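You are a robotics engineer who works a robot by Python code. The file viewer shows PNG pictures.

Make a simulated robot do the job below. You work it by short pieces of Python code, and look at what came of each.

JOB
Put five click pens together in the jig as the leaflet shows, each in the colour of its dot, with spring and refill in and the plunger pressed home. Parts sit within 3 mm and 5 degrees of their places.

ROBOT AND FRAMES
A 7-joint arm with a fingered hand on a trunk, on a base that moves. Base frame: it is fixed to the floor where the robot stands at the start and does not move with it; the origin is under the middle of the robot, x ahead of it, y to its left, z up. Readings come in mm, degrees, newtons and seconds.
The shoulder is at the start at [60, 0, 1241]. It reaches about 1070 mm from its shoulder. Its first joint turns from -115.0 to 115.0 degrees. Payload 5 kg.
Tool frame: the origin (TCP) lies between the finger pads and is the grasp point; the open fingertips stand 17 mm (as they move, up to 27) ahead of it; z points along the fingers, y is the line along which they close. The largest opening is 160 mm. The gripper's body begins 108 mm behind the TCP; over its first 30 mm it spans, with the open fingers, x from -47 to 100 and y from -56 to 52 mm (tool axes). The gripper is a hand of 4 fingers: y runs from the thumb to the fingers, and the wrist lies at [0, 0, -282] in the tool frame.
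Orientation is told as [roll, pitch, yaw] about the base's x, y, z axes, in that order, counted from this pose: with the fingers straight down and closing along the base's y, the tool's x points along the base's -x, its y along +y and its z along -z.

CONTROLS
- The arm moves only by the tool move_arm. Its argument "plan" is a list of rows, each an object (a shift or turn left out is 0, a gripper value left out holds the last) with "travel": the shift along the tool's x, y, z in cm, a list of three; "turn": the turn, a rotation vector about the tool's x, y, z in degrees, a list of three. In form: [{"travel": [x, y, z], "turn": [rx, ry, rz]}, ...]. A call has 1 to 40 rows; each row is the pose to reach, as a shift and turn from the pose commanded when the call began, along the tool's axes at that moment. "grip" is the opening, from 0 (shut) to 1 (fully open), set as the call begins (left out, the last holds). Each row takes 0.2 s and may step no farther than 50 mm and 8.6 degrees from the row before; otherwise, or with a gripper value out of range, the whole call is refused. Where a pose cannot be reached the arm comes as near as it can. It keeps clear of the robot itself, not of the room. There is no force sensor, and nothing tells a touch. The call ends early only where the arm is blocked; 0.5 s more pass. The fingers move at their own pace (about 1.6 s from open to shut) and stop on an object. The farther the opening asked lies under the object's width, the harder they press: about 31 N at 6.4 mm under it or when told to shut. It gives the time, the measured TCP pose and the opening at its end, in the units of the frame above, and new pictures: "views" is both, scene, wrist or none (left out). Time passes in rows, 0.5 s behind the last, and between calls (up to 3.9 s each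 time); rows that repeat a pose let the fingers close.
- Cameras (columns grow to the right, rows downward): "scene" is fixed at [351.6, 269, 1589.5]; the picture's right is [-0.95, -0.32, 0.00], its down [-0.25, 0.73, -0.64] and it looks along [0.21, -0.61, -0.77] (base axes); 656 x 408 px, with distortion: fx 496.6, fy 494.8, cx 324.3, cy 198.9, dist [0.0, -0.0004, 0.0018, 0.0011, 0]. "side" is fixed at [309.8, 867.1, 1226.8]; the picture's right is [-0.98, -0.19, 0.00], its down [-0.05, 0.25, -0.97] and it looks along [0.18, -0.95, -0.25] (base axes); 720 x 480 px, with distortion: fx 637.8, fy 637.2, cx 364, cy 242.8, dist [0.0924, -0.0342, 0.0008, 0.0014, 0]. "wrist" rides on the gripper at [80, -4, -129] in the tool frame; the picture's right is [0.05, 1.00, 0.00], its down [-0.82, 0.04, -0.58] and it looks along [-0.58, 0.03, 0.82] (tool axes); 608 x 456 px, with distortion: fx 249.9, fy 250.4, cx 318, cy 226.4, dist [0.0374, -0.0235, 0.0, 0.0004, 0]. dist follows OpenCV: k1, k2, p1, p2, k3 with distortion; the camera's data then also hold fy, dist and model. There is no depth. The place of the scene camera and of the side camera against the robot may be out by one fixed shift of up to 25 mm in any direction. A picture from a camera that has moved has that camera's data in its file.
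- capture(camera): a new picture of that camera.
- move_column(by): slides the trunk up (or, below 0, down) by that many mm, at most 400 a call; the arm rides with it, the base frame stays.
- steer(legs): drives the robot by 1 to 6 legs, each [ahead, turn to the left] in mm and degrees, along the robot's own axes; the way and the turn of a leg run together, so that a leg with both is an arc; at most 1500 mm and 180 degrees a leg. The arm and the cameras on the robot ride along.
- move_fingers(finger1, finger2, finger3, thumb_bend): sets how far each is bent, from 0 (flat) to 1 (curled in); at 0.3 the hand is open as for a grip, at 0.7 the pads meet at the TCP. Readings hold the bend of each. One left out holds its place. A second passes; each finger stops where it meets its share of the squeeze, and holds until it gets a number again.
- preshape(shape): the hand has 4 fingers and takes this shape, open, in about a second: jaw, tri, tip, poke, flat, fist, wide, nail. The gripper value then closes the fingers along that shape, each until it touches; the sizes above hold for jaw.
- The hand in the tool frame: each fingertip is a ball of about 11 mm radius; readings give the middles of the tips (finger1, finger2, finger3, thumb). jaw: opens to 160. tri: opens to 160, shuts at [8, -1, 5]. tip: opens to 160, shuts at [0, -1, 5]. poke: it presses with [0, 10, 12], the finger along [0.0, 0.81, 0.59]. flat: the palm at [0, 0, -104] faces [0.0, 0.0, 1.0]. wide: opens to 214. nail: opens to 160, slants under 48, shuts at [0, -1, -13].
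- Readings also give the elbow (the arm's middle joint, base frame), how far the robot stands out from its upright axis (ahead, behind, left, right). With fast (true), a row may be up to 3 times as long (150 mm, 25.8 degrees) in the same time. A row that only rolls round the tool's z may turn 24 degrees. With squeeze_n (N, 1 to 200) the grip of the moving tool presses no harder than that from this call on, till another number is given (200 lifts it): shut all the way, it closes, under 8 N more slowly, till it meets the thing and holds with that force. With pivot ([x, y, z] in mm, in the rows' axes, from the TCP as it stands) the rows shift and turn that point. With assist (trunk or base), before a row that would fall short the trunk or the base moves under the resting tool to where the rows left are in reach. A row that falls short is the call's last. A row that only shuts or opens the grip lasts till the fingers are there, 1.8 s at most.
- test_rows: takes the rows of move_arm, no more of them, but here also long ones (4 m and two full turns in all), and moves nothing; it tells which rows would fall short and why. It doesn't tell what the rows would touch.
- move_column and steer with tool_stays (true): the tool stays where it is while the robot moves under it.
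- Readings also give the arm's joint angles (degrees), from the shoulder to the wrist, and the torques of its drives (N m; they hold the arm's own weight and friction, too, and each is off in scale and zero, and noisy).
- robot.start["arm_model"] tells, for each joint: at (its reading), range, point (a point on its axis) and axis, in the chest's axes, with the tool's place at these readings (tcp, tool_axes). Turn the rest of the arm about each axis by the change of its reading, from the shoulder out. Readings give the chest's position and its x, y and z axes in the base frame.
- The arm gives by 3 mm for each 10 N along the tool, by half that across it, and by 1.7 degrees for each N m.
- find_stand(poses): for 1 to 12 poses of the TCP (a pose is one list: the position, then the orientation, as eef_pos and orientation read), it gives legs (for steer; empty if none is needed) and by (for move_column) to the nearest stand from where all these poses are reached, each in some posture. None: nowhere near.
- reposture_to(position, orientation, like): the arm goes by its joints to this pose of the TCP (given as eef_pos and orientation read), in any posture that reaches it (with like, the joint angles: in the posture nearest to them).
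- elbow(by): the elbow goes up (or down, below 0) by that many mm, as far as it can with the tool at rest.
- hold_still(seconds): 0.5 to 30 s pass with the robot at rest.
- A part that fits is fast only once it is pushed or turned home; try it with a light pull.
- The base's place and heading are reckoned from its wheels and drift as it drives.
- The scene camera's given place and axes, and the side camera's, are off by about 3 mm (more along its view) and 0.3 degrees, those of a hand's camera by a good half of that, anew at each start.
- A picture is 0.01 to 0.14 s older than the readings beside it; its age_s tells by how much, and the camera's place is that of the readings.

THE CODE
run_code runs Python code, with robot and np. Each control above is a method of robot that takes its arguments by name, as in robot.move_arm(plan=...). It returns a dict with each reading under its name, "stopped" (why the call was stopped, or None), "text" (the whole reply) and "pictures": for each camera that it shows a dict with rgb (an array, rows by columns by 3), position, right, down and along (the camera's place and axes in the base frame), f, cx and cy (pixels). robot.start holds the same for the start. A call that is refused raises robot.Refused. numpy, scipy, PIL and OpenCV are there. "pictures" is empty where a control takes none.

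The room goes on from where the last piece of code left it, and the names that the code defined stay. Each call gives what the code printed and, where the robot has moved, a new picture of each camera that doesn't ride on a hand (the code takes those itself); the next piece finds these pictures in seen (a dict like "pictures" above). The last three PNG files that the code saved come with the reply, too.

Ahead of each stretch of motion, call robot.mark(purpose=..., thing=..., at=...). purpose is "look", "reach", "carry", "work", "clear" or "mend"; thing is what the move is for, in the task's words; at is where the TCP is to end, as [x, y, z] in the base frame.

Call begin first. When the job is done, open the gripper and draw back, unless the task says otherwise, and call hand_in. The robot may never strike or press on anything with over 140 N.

Request:
begin()

```text
The code runs in /workdir/runs/start0.
time: 0.0
eef_pos: [299.9, -559.4, 1099.8]
orientation: [0.0, 0.0, 0.1]
gripper_width: 160.5
shape: jaw
bend: [0.3, 0.3, 0.3, 0.3]
fingertips: [[30.1, 89.7, 7.0], [0.6, 90.7, 6.9], [-29.9, 90.0, 7.2], [-0.3, -91.6, 4.3]]
joint angles: [35.1, 42.6, -48.1, 86.1, 11.2, 78.4, 158.5]
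joint torques: [0.84, -17.85, -3.27, -14.0, 0.0, 0.04, -0.02]
elbow: [272.5, -184.2, 1507.4]
trunk travel left (down, up): [-850.0, 140.0]
robot x, y, heading: [0.9, -2.4, -0.0]
stands out: [364.0, 302.0, 345.0, 667.0]
chest position: [0.4, 0.7, 1241.4]
chest axes: [[1.0, 0.0, 0.0], [0.0, 1.0, 0.0001], [0.0, -0.0001, 1.0]]
at 0 s; pictures: scene, side
```

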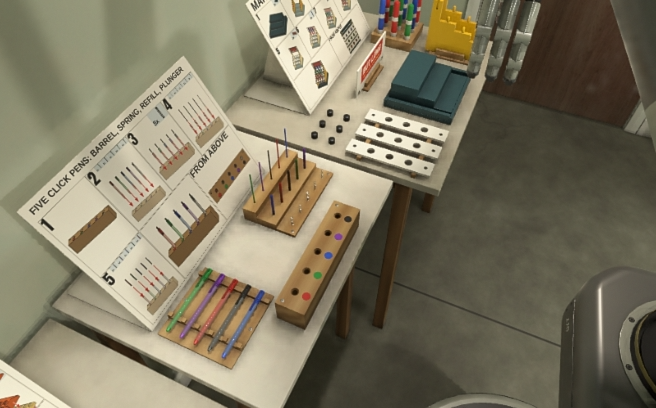

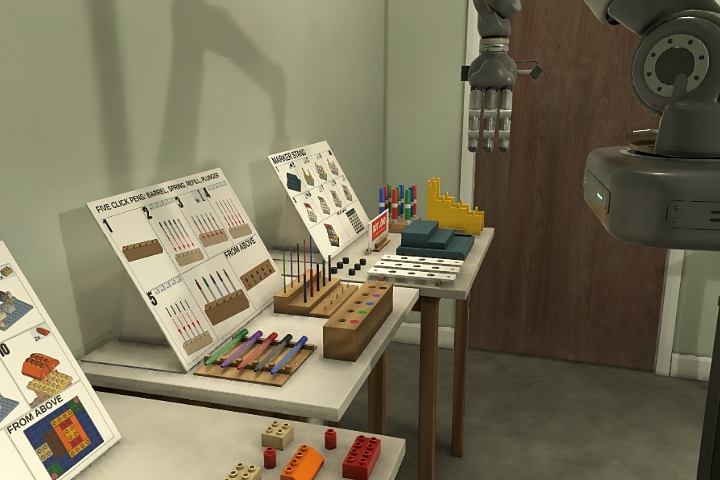

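```python
import cv2, json
from PIL import Image
s=robot.start
print({k:v for k,v in s.items() if k not in('pictures','text')})
print(s['text'])
for k,p in s['pictures'].items():
    print(k,{a:b for a,b in p.items() if a!='rgb'})
def crop(p,box,z,name):
    im=Image.fromarray(p['rgb'] if isinstance(p,dict) else p).crop(box)
    im=im.resize((int(im.width*z),int(im.height*z)),Image.BICUBIC); im.save(name)
crop(s['pictures']['scene'],(10,40,270,340),4,'a.png')
crop(s['pictures']['scene'],(150,120,380,380),4.5,'b.png')
crop(s['pictures']['side'],(80,160,420,400),4,'c.png')
```

```text
{'stopped': None, 'time': 0.0, 'eef_pos': [299.9, -559.4, 1099.8], 'orientation': [0.0, 0.0, 0.1], 'gripper_width': 160.5, 'shape': 'jaw', 'bend': [0.3, 0.3, 0.3, 0.3], 'fingertips': [[30.1, 89.7, 7.0], [0.6, 90.7, 6.9], [-29.9, 90.0, 7.2], [-0.3, -91.6, 4.3]], 'joint angles': [35.1, 42.6, -48.1, 86.1, 11.2, 78.4, 158.5], 'joint torques': [0.84, -17.85, -3.27, -14.0, 0.0, 0.04, -0.02], 'elbow': [272.5, -184.2, 1507.4], 'trunk travel left (down, up)': [-850.0, 140.0], 'robot x, y, heading': [0.9, -2.4, -0.0], 'stands out': [364.0, 302.0, 345.0, 667.0], 'chest position': [0.4, 0.7, 1241.4], 'chest axes': [[1.0, 0.0, 0.0], [0.0, 1.0, 0.0001], [0.0, -0.0001, 1.0]], 'arm_model': {'at': [35.14, 42.62, -48.14, 86.13, 11.18, 78.39, 158.46], 'range': [[-112.0, 112.0], [-18.0, 155.0], [-147.0, 147.0], [2.0, 147.0], [-164.0, 164.0], [-164.0, 164.0], [-172.0, 172.0]], 'point': [[60.0, 0.1, -99.9], [60.0, 0.2, 0.1], [124.2, -45.1, 85.5], [273.1, -185.9, 266.9], [296.3, -314.1, 246.7], [299.1, -558.9, 139.5], [299.0, -558.9, 69.5]], 'axis': [[0.0, -0.0001, -1.0], [0.5756, 0.8177, -0.0001], [0.5537, -0.3897, 0.7359], [0.8323, 0.2302, -0.5043], [0.0103, -0.916, -0.4011], [0.8053, -0.3178, -0.5006], [-0.0005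, 0.0, -1.0]], 'slides': [False, False, False, False, False, False, False], 'tcp': [298.9, -558.9, -142.3], 'tool_axes': [[-1.0, -0.0002, 0.0005], [-0.0002, 1.0, 0.0], [-0.0005, 0.0, -1.0]]}}
time: 0.0
eef_pos: [299.9, -559.4, 1099.8]
orientation: [0.0, 0.0, 0.1]
gripper_width: 160.5
shape: jaw
bend: [0.3, 0.3, 0.3, 0.3]
fingertips: [[30.1, 89.7, 7.0], [0.6, 90.7, 6.9], [-29.9, 90.0, 7.2], [-0.3, -91.6, 4.3]]
joint angles: [35.1, 42.6, -48.1, 86.1, 11.2, 78.4, 158.5]
joint torques: [0.84, -17.85, -3.27, -14.0, 0.0, 0.04, -0.02]
elbow: [272.5, -184.2, 1507.4]
trunk travel left (down, up): [-850.0, 140.0]
robot x, y, heading: [0.9, -2.4, -0.0]
stands out: [364.0, 302.0, 345.0, 667.0]
chest position: [0.4, 0.7, 1241.4]
chest axes: [[1.0, 0.0, 0.0], [0.0, 1.0, 0.0001], [0.0, -0.0001, 1.0]]
scene {'position': array([ 351.6,  269. , 1589.5]), 'right': array([-0.9468, -0.3218,  0.    ]), 'down': array([-0.2466,  0.7256, -0.6424]), 'along': array([ 0.2067, -0.6082, -0.7664]), 'f': 496.6, 'cx': 324.3, 'cy': 198.9, 'fy': 494.8, 'dist': array([ 0.    , -0.0004,  0.0018,  0.0011,  0.    ]), 'model': 'radial', 'age_s': 0.104}
wrist {'position': array([ 218.9, -562.6, 1228.9]), 'right': array([-5.040e-02,  9.988e-01,  1.000e-04]), 'down': array([0.816 , 0.0411, 0.5765]), 'along': array([ 0.5758,  0.0291, -0.8171]), 'f': 249.9, 'cx': 318.0, 'cy': 226.4, 'fy': 250.4, 'dist': array([ 0.0374, -0.0235,  0.    ,  0.0004,  0.    ]), 'model': 'radial', 'age_s': 0.027}
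side {'position': array([ 309.8,  867.1, 1226.8]), 'right': array([-0.9816, -0.1911,  0.    ]), 'down': array([-0.0482,  0.2474, -0.9677]), 'along': array([ 0.185 , -0.9499, -0.252 ]), 'f': 637.8, 'cx': 364.0, 'cy': 242.8, 'fy': 637.2, 'dist': array([ 0.0924, -0.0342,  0.0008,  0.0014,  0.    ]), 'model': 'radial', 'age_s': 0.056}
at 0 s; pictures: a.png, b.png, c.png
```

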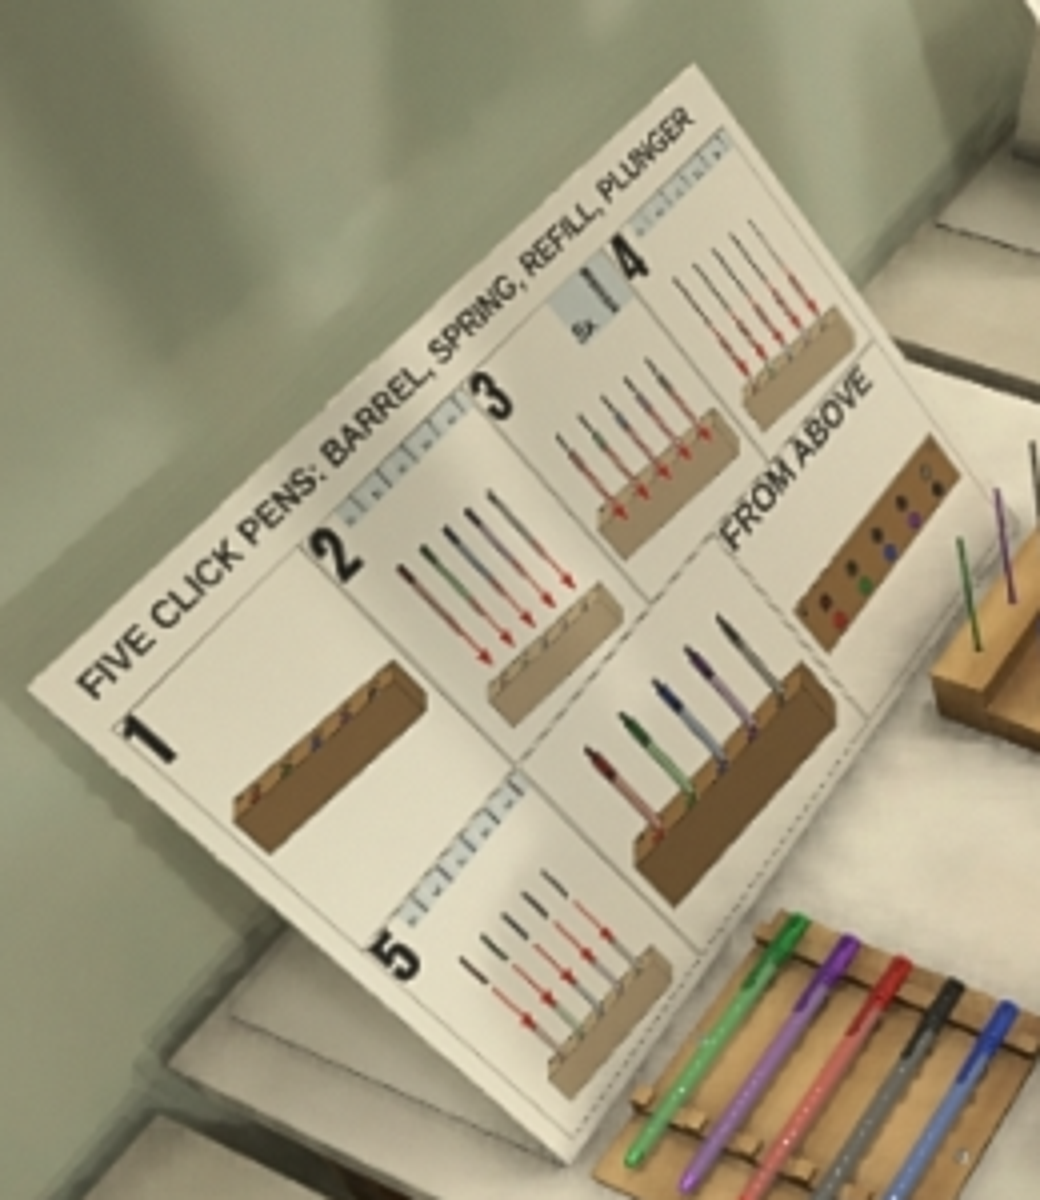

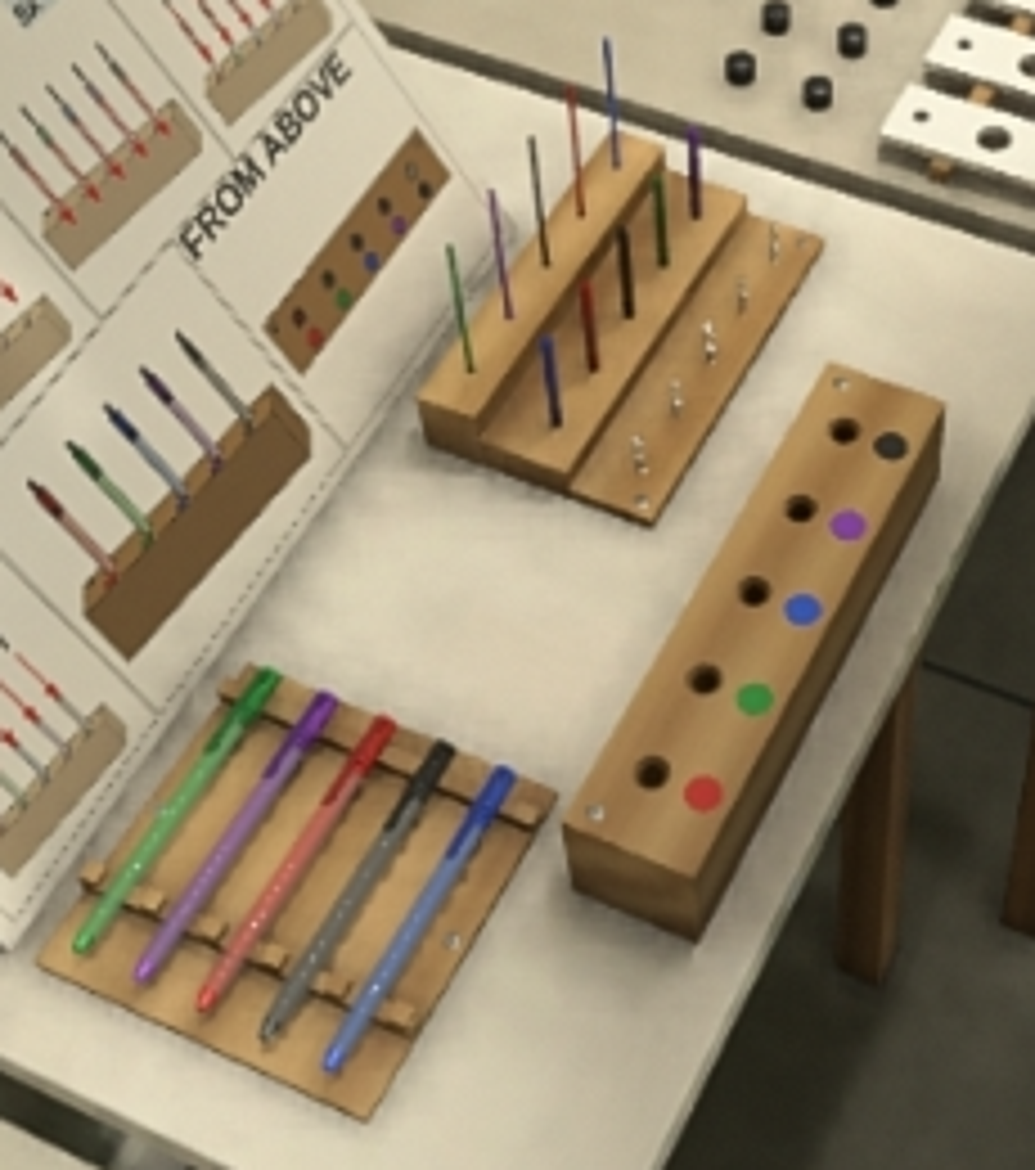

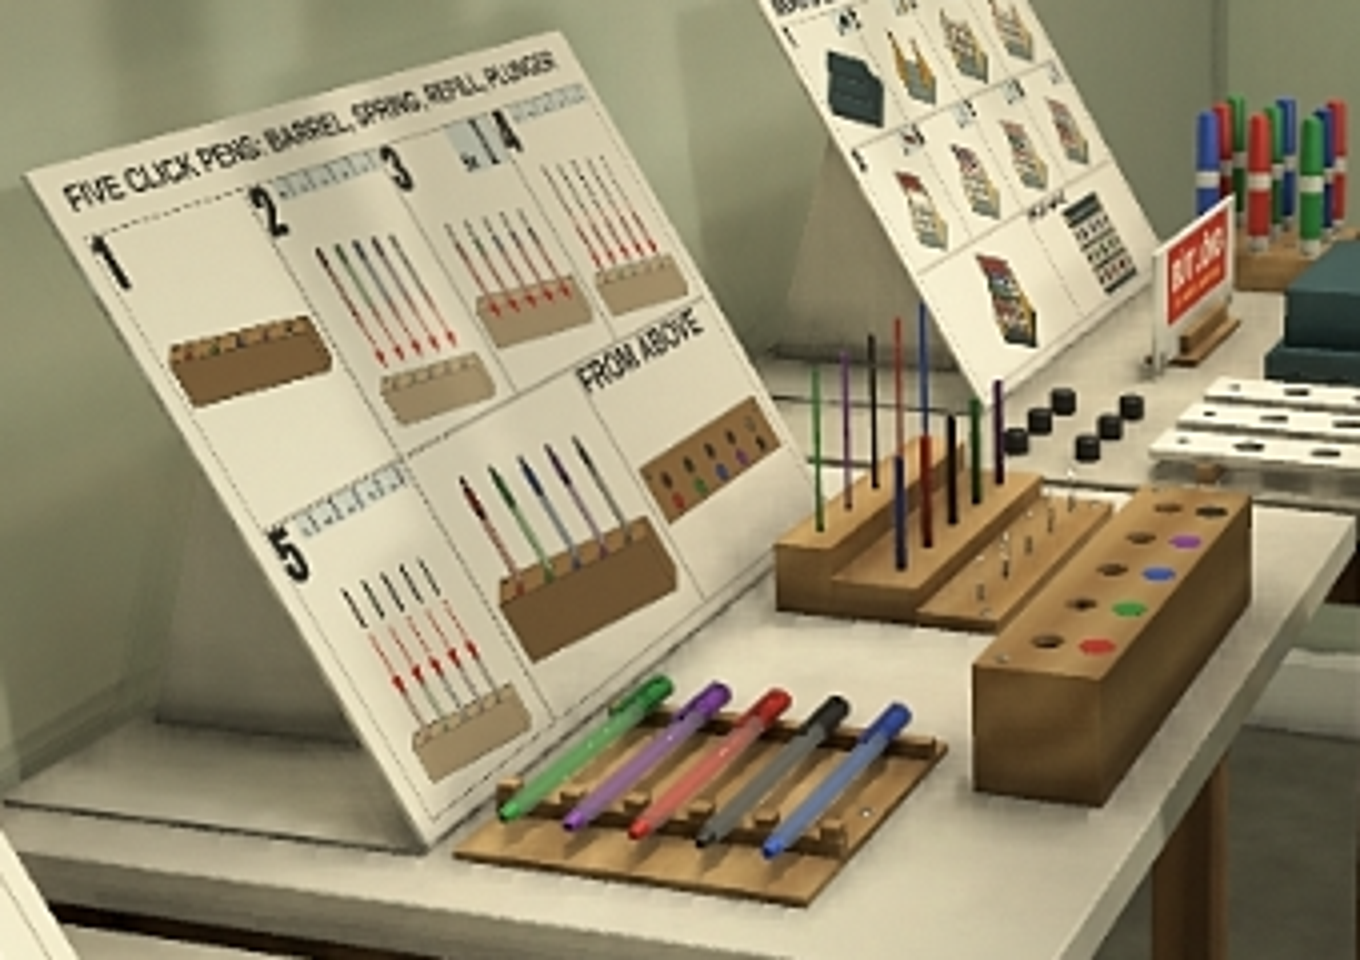

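```python
def Kd(p):
    return np.array([[p['f'],0,p['cx']],[0,p.get('fy',p['f']),p['cy']],[0,0,1.]]), np.array(p.get('dist',np.zeros(5)),float)
def Rc(p):
    R=np.array([p['right'],p['down'],p['along']],float)
    u,_,vt=np.linalg.svd(R); return u@vt
def ray(p,uv):
    K,d=Kd(p)
    n=cv2.undistortPoints(np.array([[uv]],float),K,d)[0,0]
    v=Rc(p).T@np.array([n[0],n[1],1.]); return np.array(p['position'],float),v/np.linalg.norm(v)
def proj(p,X):
    K,d=Kd(p); X=np.atleast_2d(np.array(X,float))
    Xc=(X-np.array(p['position']))@Rc(p).T
    uv,_=cv2.projectPoints(Xc,np.zeros(3),np.zeros(3),K,d); return uv[:,0,:].squeeze()
def onz(p,uv,z):
    o,v=ray(p,uv); return o+v*(z-o[2])/v[2]
def tri(obs):
    A=np.zeros((3,3));b=np.zeros(3)
    for p,uv in obs:
        o,v=ray(p,uv);M=np.eye(3)-np.outer(v,v);A+=M;b+=M@o
    X=np.linalg.solve(A,b)
    return X,[np.round(proj(p,X)-np.array(uv),1) for p,uv in obs]
from PIL import ImageDraw
def zoom(p,box,z,name,pts=None,grid=10,interp=Image.BICUBIC,gain=1.0):
    a=p['rgb'] if isinstance(p,dict) else p
    if gain!=1: a=np.clip(a.astype(float)*gain,0,255).astype(np.uint8)
    im=Image.fromarray(a).crop(box)
    im=im.resize((int(im.width*z),int(im.height*z)),interp)
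    d=ImageDraw.Draw(im)
    if grid:
        for u in range((box[0]//grid+1)*grid,box[2],grid):
            x=(u-box[0]+.5)*z; d.line([x,0,x,8],fill=(255,255,0)); d.text((x+2,8),str(u),fill=(255,0,0))
        for v in range((box[1]//grid+1)*grid,box[3],grid):
            y=(v-box[1]+.5)*z; d.line([0,y,8,y],fill=(255,255,0)); d.text((10,y-4),str(v),fill=(255,0,0))
    if pts is not None:
        for q in np.atleast_2d(pts):
            x=(q[0]-box[0]+.5)*z;y=(q[1]-box[1]+.5)*z
            d.line([x-5,y,x+5,y],fill=(0,255,255));d.line([x,y-5,x,y+5],fill=(0,255,255))
    im.save(name)
S0=s['pictures']['scene'];D0=s['pictures']['side'];W0=s['pictures']['wrist']
zoom(S0,(235,120,345,245),9,'a.png')
zoom(D0,(265,230,400,365),9,'b.png')
Image.fromarray(W0['rgb']).save('c.png')
```

```text
at 0 s; pictures: a.png, b.png, c.png
```

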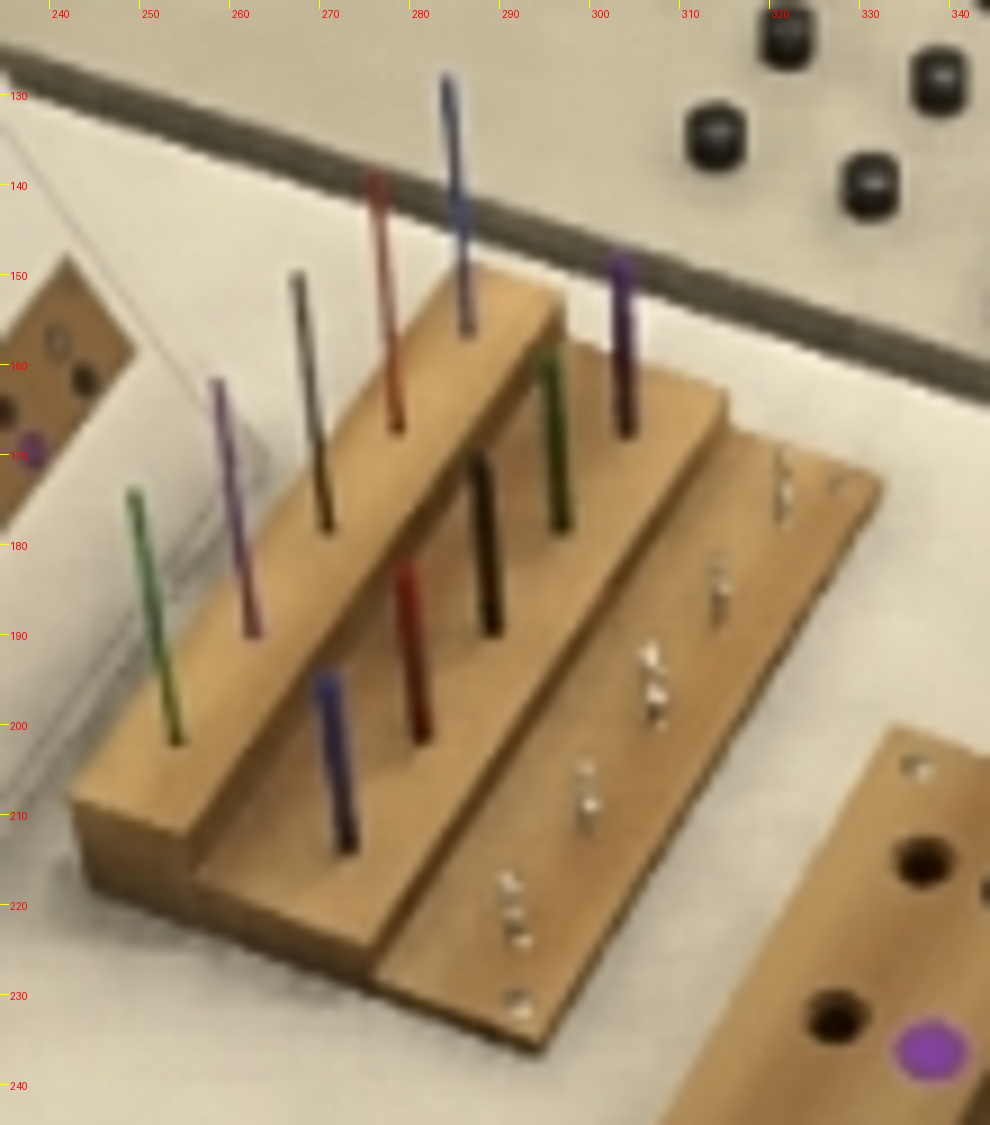

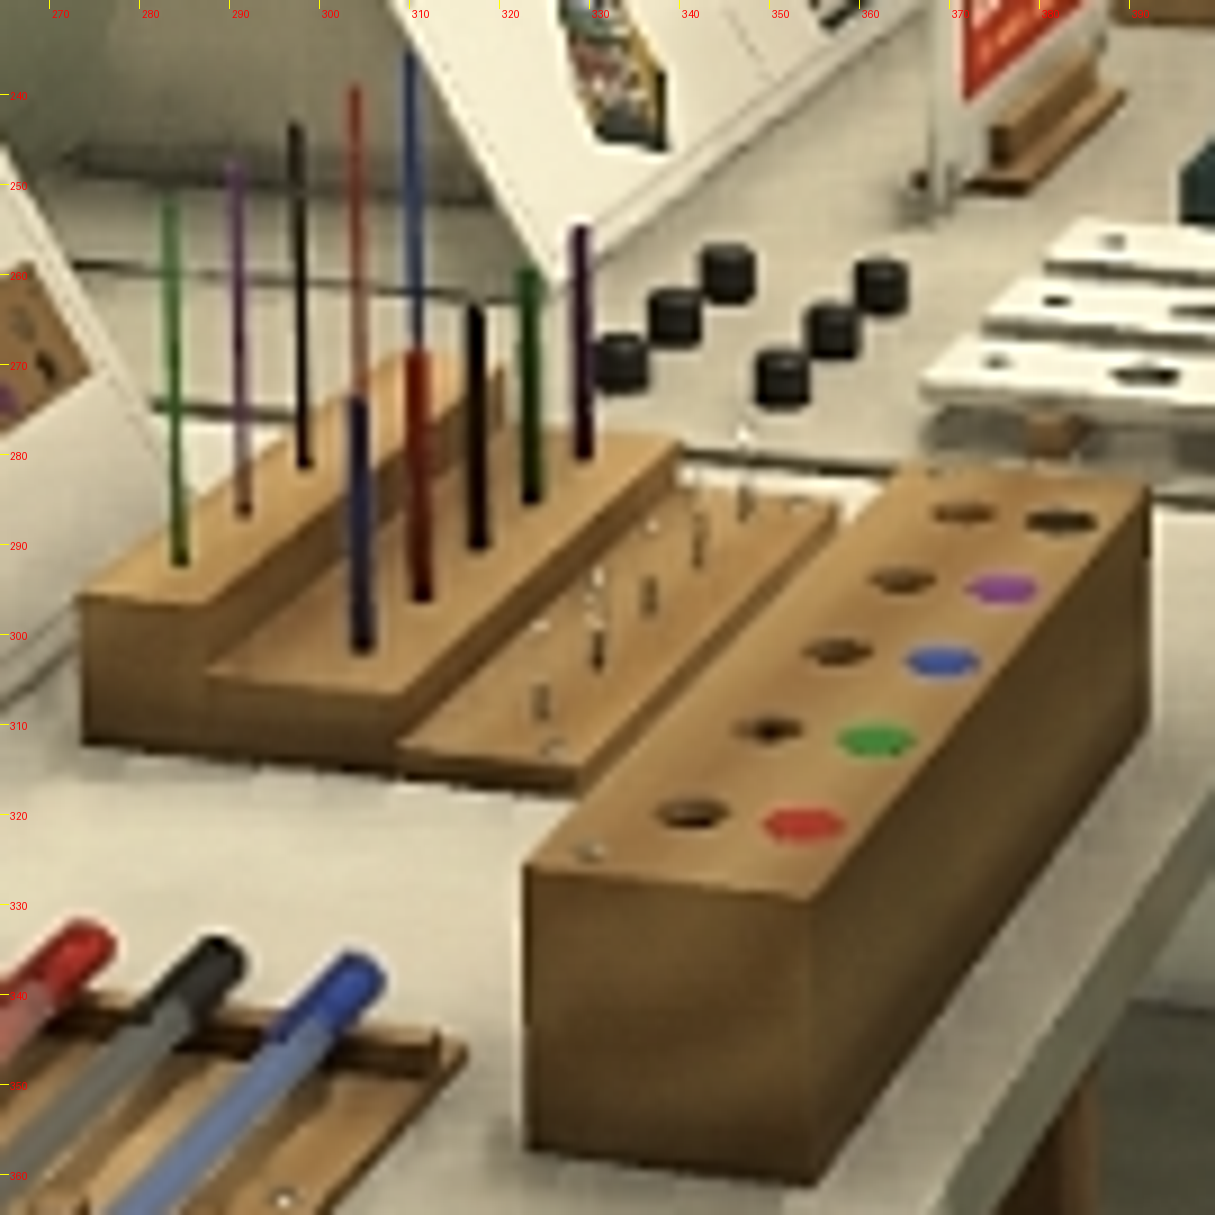

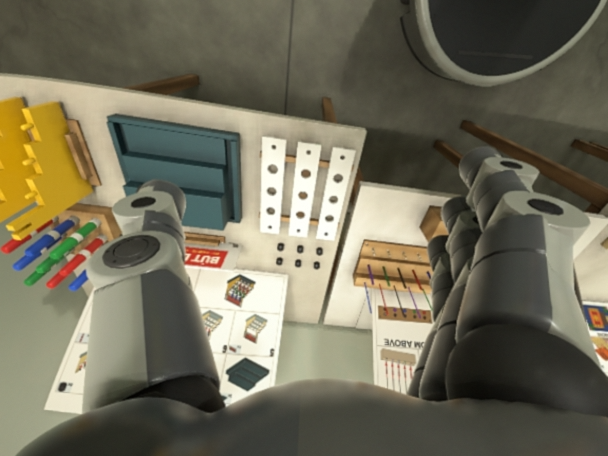

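```python
def A(x,y,box,z): return (box[0]+x/z-.5,box[1]+y/z-.5)
sa=lambda x,y:A(x,y,(235,120),9); sb=lambda x,y:A(x,y,(265,230),9); sc=lambda x,y:A(x,y,(150,120),4.5); sd=lambda x,y:A(x,y,(80,160),4)
P={
'h_red':(sc(652,773),sb(692,814)),'h_green':(sc(705,679),sb(769,729)),'h_blue':(sc(754,591),sb(838,651)),'h_purple':(sa(836,1017),sb(902,580)),'h_black':(sa(924,861),sb(965,513)),
'd_red':(sc(703,793),sb(804,825)),'d_green':(sc(755,698),sb(876,740)),'d_blue':(sc(802,609),sb(942,661)),'d_purple':(sa(931,1050),sb(1003,589)),'d_black':(sc(890,445),sb(1061,521)),
'r_green_b':(sa(177,742),sb(180,565)),'r_purple_b':(sa(253,635),sb(244,516)),'r_black_b':(sa(327,531),sb(304,466)),
'r_green_t':(sa(134,490),sb(170,197)),'r_purple_t':(sa(217,381),sb(235,160)),'r_black_t':(sa(297,275),sb(295,124)),'r_red_t':(sa(374,173),sb(354,88)),'r_blue_t':(sa(447,77),sb(410,53)),
'p_blue_b':(sa(347,848),sb(363,651)),'p_red_b':(sa(421,738),sb(422,598)),'p_black_b':(sa(492,631),sb(478,546)),'p_green_b':(sa(561,528),sb(531,501)),'p_purple_b':(sa(626,432),sb(584,457)),
'p_blue_t':(sa(327,680),sb(358,398)),'p_red_t':(sa(405,568),sb(417,352)),'p_black_t':(sa(480,457),sb(475,306)),'p_green_t':(sa(550,355),sb(528,268)),'p_purple_t':(sa(620,256),sb(581,228)),
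's1':(sa(520,940),sb(541,720)),'s5':(sa(785,522),sb(746,518)),
'jig_c1':(sc(565,826),sb(525,865)),'jig_c2':(sc(697,877),sb(808,900)),'jig_c3':(sc(944,404),sb(1149,487)),'jig_b2':(sc(697,940),sb(815,1185)),
'st_c':(sa(540,1045),sb(580,770)),'st_c2':(sa(72,797),sb(78,595)),
'b_green_tip':(sc(81,946),sd(505,815)),'b_green_top':(sc(270,675),sd(662,684)),
'b_blue_tip':(sc(332,1068),sd(769,853)),'b_blue_top':(sc(506,773),sd(899,713)),
'b_red_tip':(sc(204,1005),sd(636,833)),'b_red_top':(sc(386,723),sd(780,697)),
'rack_c1':(sc(38,962),sd(455,853)),'rack_c2':(sc(370,1116),sd(808,900)),'rack_c3':(sc(557,795),sd(946,746)),
'leaf_bl':(A(570,1163,(10,40),4),sd(428,848)),'leaf_tl':(A(28,686,(10,40),4),sd(24,173)),'leaf_tr':(A(694,65,(10,40),4),sd(558,31)),
}
X0={}
for k,(a,b) in P.items():
    X,r=tri([(S0,a),(D0,b)]);X0[k]=X;print(k,np.round(X,1),r)
zoom(S0,(150,255,285,378),9,'a.png')
zoom(D0,(185,320,325,392),9,'b.png')
```

```text
h_red [ 540.  -120.8  827.5] [array([-0.7, -0.1]), array([0.7, 0.1])]
h_green [ 535.2 -166.8  827.8] [array([-0.7, -0.1]), array([0.7, 0.1])]
h_blue [ 530.7 -212.6  828. ] [array([-0.7, -0.1]), array([0.7, 0.1])]
h_purple [ 526.1 -258.4  827.9] [array([-0.7, -0.2]), array([0.7, 0.1])]
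h_black [ 521.2 -304.   828.1] [array([-0.6, -0.1]), array([0.6, 0.1])]
d_red [ 518.2 -118.9  827.7] [array([-0.6, -0.1]), array([0.6, 0.1])]
d_green [ 513.5 -165.   827.8] [array([-0.6, -0.1]), array([0.7, 0.1])]
d_blue [ 509.  -210.5  828.2] [array([-0.5, -0.1]), array([0.6, 0.1])]
d_purple [ 504.4 -256.6  828. ] [array([-0.6, -0.1]), array([0.7, 0.1])]
d_black [ 500.  -302.8  828.1] [array([-0.5, -0.1]), array([0.5, 0.1])]
r_green_b [ 698.1 -298.7  806.1] [array([-0.8, -0.2]), array([0.8, 0.2])]
r_purple_b [ 694.3 -334.   806.3] [array([-0.7, -0.2]), array([0.7, 0.2])]
r_black_b [ 690.4 -368.9  807.4] [array([-0.8, -0.2]), array([0.8, 0.2])]
r_green_t [ 697.5 -297.9  891.7] [array([-0.8, -0.2]), array([0.8, 0.2])]
r_purple_t [ 694.2 -334.2  890.8] [array([-0.7, -0.2]), array([0.7, 0.2])]
r_black_t [ 691.2 -371.1  889.9] [array([-0.8, -0.2]), array([0.7, 0.2])]
r_red_t [ 687.7 -407.7  889.6] [array([-0.7, -0.2]), array([0.7, 0.2])]
r_blue_t [ 683.9 -443.1  889.7] [array([-0.7, -0.2]), array([0.7, 0.2])]
p_blue_b [ 655.  -293.5  790.7] [array([-0.6, -0.1]), array([0.6, 0.1])]
p_red_b [ 651.2 -328.9  791.1] [array([-0.6, -0.1]), array([0.7, 0.1])]
p_black_b [ 647.5 -364.4  791.9] [array([-0.7, -0.2]), array([0.7, 0.1])]
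p_green_b [ 644.2 -401.3  791.1] [array([-0.7, -0.2]), array([0.7, 0.1])]
p_purple_b [ 640.1 -436.2  791.4] [array([-0.6, -0.1]), array([0.6, 0.1])]
p_blue_t [ 654.9 -294.1  849.3] [array([-0.6, -0.2]), array([0.6, 0.1])]
p_red_t [ 651.4 -330.   849.3] [array([-0.7, -0.2]), array([0.7, 0.1])]
p_black_t [ 647.8 -366.7  849.7] [array([-0.7, -0.2]), array([0.7, 0.1])]
p_green_t [ 644.7 -403.1  848.7] [array([-0.6, -0.1]), array([0.6, 0.1])]
p_purple_t [ 640.7 -439.1  848.9] [array([-0.6, -0.1]), array([0.6, 0.1])]
s1 [ 612.8 -289.9  778.6] [array([-1. , -0.2]), array([1. , 0.2])]
s5 [ 597.3 -429.7  780.4] [array([-0.9, -0.2]), array([1. , 0.1])]
jig_c1 [563.5 -88.7 828.1] [array([-1. , -0.2]), array([1. , 0.2])]
jig_c2 [509.5 -85.6 826.7] [array([-1.2, -0.3]), array([1.2, 0.2])]
jig_c3 [ 484.8 -332.9  827. ] [array([-0.7, -0.1]), array([0.7, 0.1])]
jig_b2 [510.1 -86.5 770.7] [array([-0.3, -0.1]), array([0.3, 0. ])]
st_c [ 597.9 -264.5  777.6] [array([-0.8, -0.2]), array([0.9, 0.1])]
st_c2 [ 714.3 -276.7  805.6] [array([-0.9, -0.2]), array([0.9, 0.2])]
b_green_tip [ 7.311e+02 -7.000e-01  7.873e+02] [array([-1. , -0.2]), array([1.1, 0.3])]
b_green_top [ 717.3 -131.8  790.2] [array([-0.9, -0.2]), array([1. , 0.2])]
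b_blue_tip [618.4  11.8 787. ] [array([-1. , -0.2]), array([1.1, 0.2])]
b_blue_top [ 605.6 -121.1  789.7] [array([-0.9, -0.2]), array([0.9, 0.2])]
b_red_tip [674.7   5.3 787.4] [array([-0.9, -0.2]), array([1. , 0.2])]
b_red_top [ 661.1 -126.2  790.7] [array([-0.8, -0.2]), array([0.9, 0.2])]
rack_c1 [750.3   5.6 772.5] [array([-0.9, -0.2]), array([1. , 0.3])]
rack_c2 [601.1  19.3 773. ] [array([-0.8, -0.2]), array([0.9, 0.2])]
rack_c3 [ 586.6 -126.3  773.8] [array([-0.8, -0.2]), array([0.8, 0.1])]
leaf_bl [762.6   4.  773. ] [array([-0.7, -0.1]), array([0.8, 0.2])]
leaf_tl [ 912.9   -7.9 1035.7] [array([-1.5, -0.3]), array([1.2, 0.6])]
leaf_tr [ 877.8 -425.6 1035.6] [array([-1.1, -0.4]), array([1. , 0.4])]
at 0 s; pictures: a.png, b.png
```

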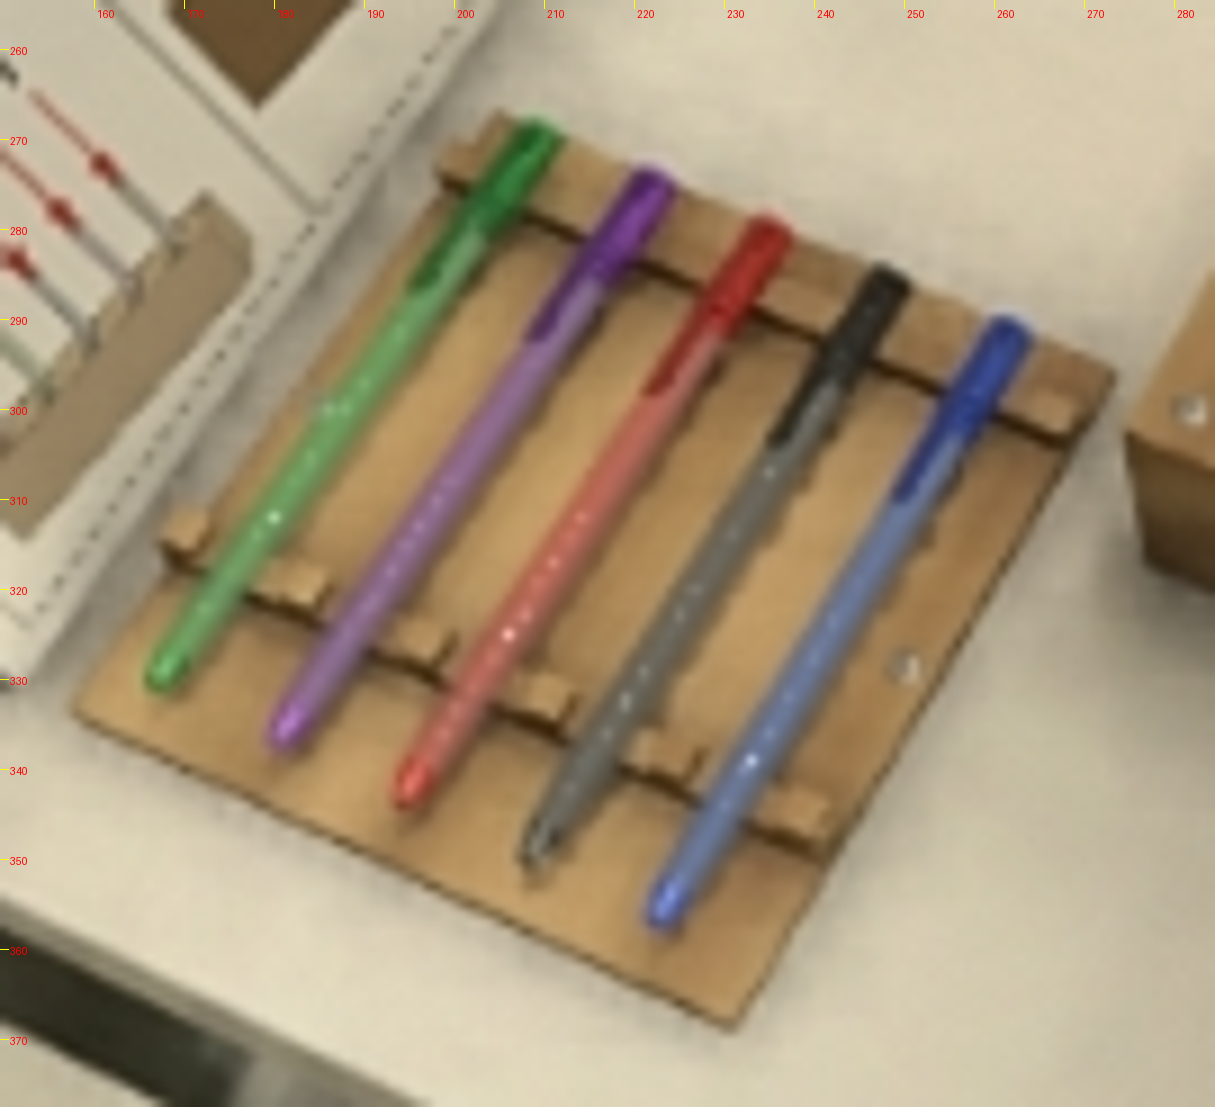

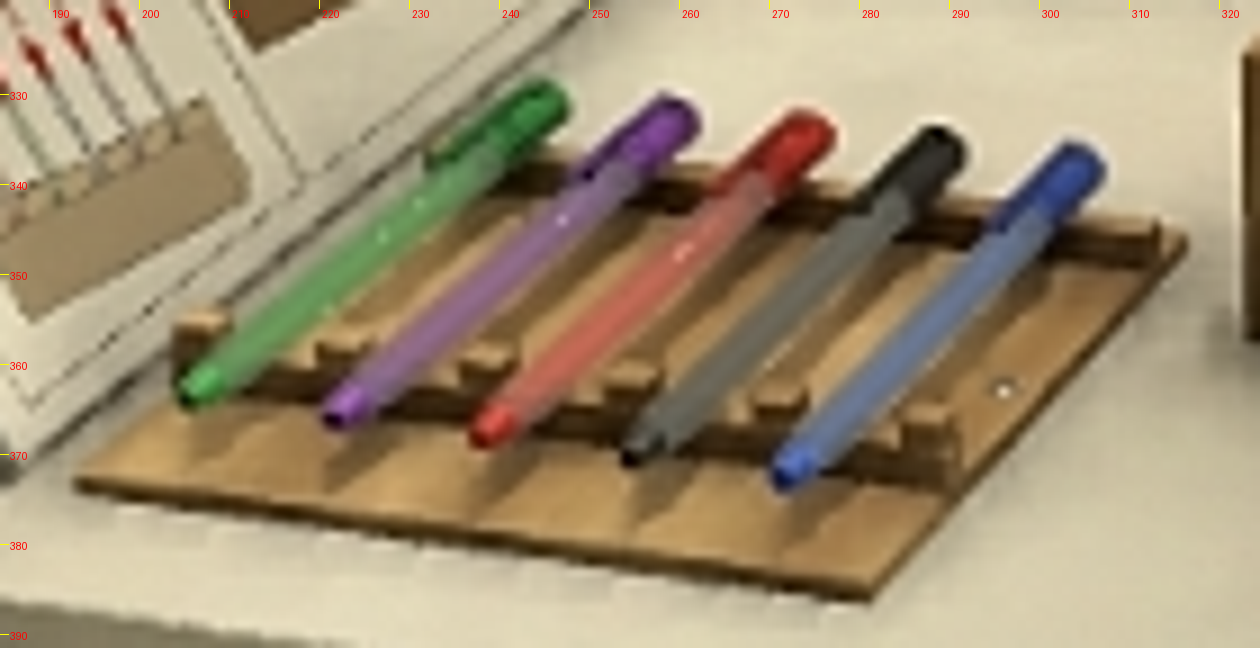

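```python
zoom(D0,(440,0,560,170),7,'a.png')
pts=np.array([proj(W0,X0[k]) for k in X0 if k[0] in 'rps' and not k.startswith('rack')])
zoom(W0,(345,195,455,325),9,'b.png',pts=pts)
Image.fromarray(D0['rgb']).resize((1440,960),Image.BICUBIC).save('c.png')
print([m for m in dir(robot) if not m.startswith('_')])
import time
```

```text
['Refused', 'start']
at 0 s; pictures: a.png, b.png, c.png
```

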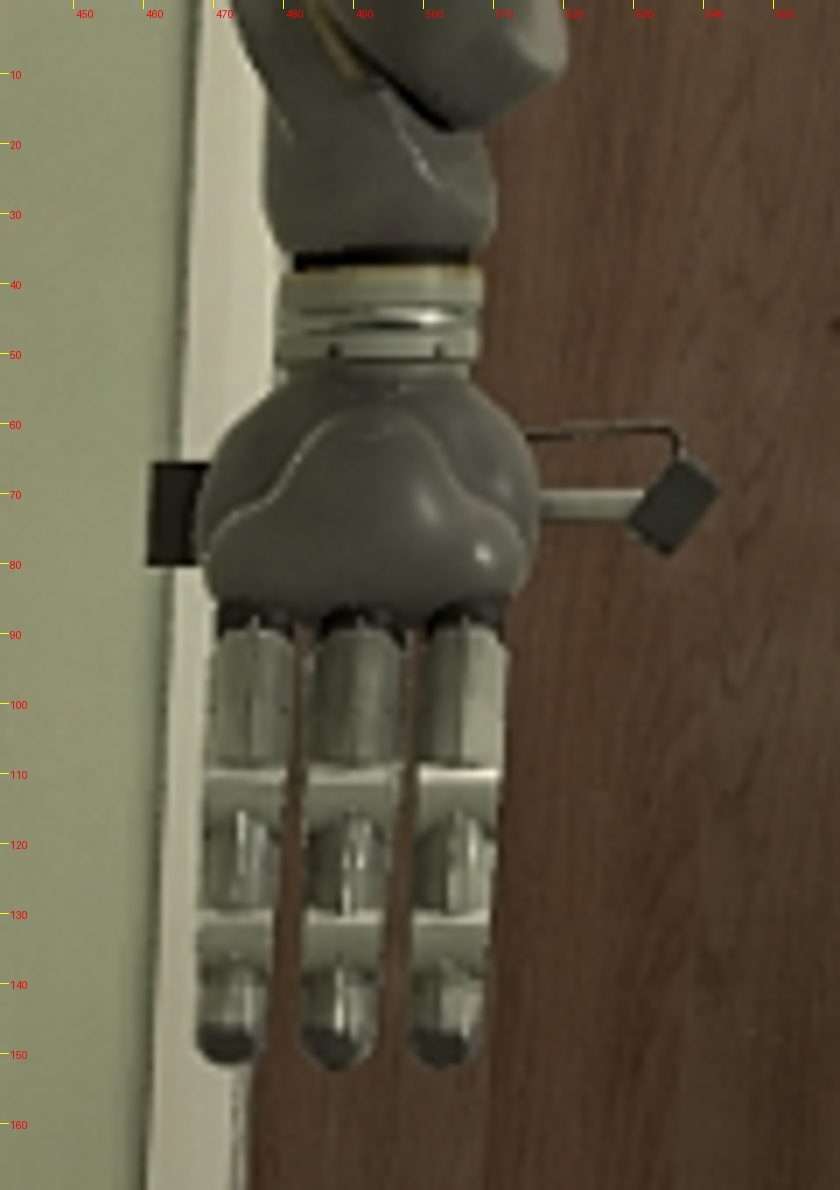

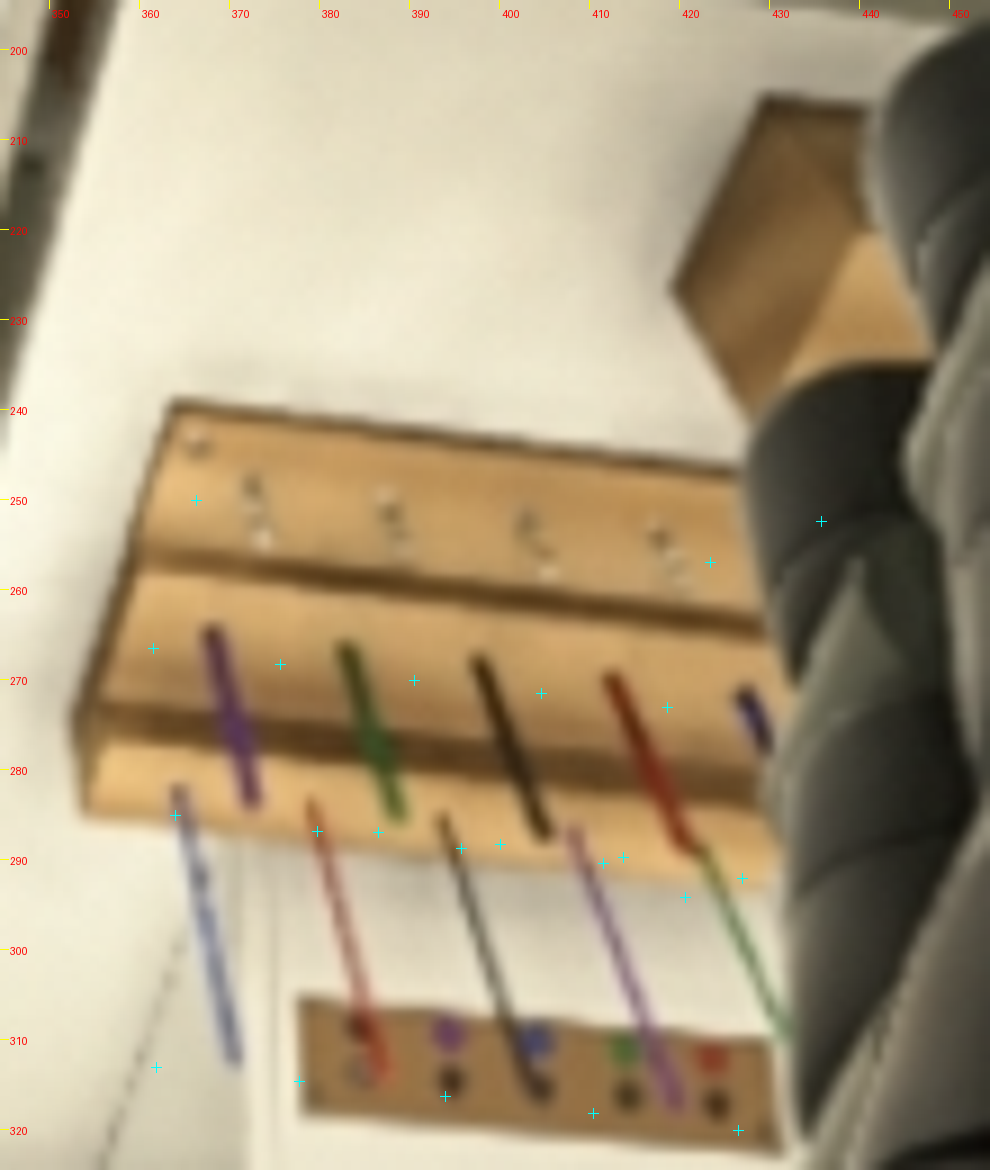

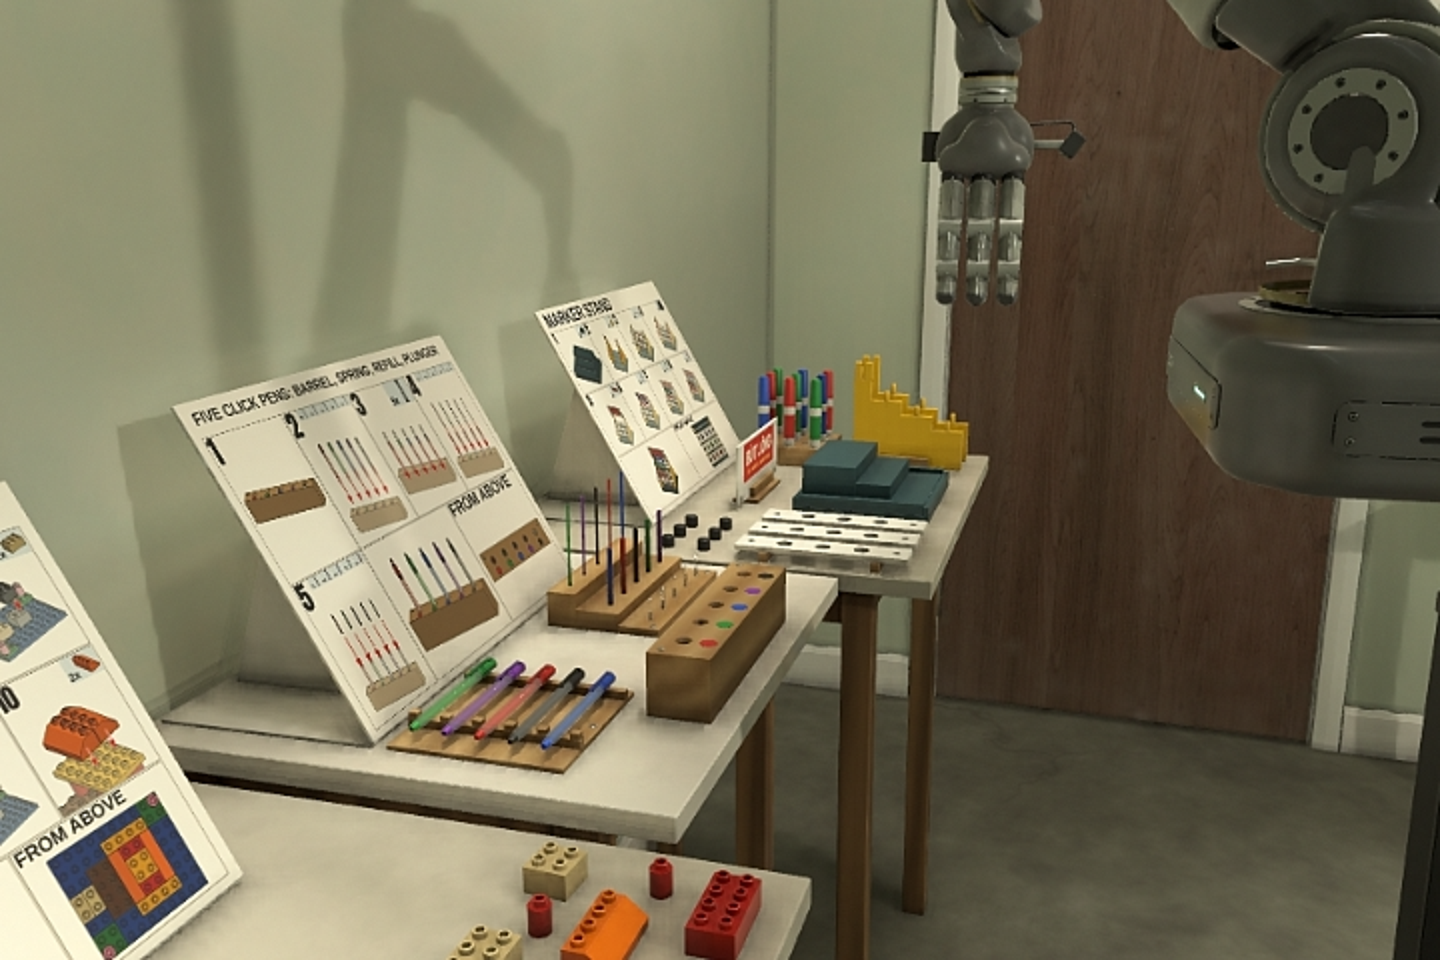

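```python
from scipy.spatial.transform import Rotation as Rot, Slerp
from scipy.optimize import least_squares
R0=np.diag([-1.,1,-1])
def o2R(o): return Rot.from_euler('xyz',o,degrees=True).as_matrix()@R0
def R2o(R): return Rot.from_matrix(R@R0.T).as_euler('xyz',degrees=True)
wb=lambda x,y:A(x,y,(345,195),9)
Wobs={'p_purple_b':wb(213,630),'p_green_b':wb(346,647),'p_black_b':wb(478,660),'p_red_b':wb(611,679),'p_blue_b':wb(743,694),'p_purple_t':wb(254,803),'p_green_t':wb(398,818),'p_black_t':wb(545,836),'r_blue_t':wb(235,1062),'r_red_t':wb(384,1080),'r_purple_t':wb(679,1108),'r_black_b':wb(442,818),'r_purple_b':wb(572,830)}
da=lambda x,y:A(x,y,(440,0),7)
tipsD=[da(440,1038),da(336,1040),da(228,1035)]
p0=np.array(s['eef_pos']);Rr=o2R(s['orientation'])
def f(sh):
    r=[proj(W0,X0[k]+sh)-np.array(v) for k,v in Wobs.items()]
    r+=[proj(D0,p0+Rr@np.array(t)-sh)-np.array(v) for t,v in zip(s['fingertips'][:3],tipsD)]
    return np.ravel(r)
res=least_squares(f,np.zeros(3));print(res.x,np.round(res.fun,1))
SH=res.x
for k in ['h_red','h_black','b_blue_tip','b_blue_top','b_green_tip','b_green_top','s1','jig_b2','leaf_bl','leaf_tl','leaf_tr']:print(k,np.round(X0[k]+SH,1))
r=robot.test_rows(plan=[{"travel":[-30,50,20],"turn":[0,0,-84]}]);print(r['text'])
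```

```text
[-15.26262788  13.60649227   8.67266955] [ 0.7  0.2  0.3  0.1  1.   0.5  0.6 -0.1  0.2 -0.2 -0.8 -0.1 -0.6  0.1
 -0.4  0.1 -0.6 -0.1 -0.9 -0.5 -0.   0.1  0.7  0.3  0.1  0.3 -0.3 -0.
 -0.2 -0.5  0.1  0.1]
h_red [ 524.8 -107.2  836.2]
h_black [ 505.9 -290.4  836.8]
b_blue_tip [603.1  25.5 795.7]
b_blue_top [ 590.4 -107.5  798.4]
b_green_tip [715.9  12.9 796. ]
b_green_top [ 702.  -118.2  798.9]
s1 [ 597.5 -276.3  787.3]
jig_b2 [494.8 -72.9 779.3]
leaf_bl [747.3  17.6 781.7]
leaf_tl [ 897.6    5.7 1044.4]
leaf_tr [ 862.6 -412.  1044.3]
every row is in reach
fingertips at the last pose, as now bent (base frame): [[506.0, -79.0, 892.0], [509.0, -50.0, 892.0], [512.0, -20.0, 892.0], [690.0, -69.0, 895.0]]
at 0 s; pictures: scene, side
```

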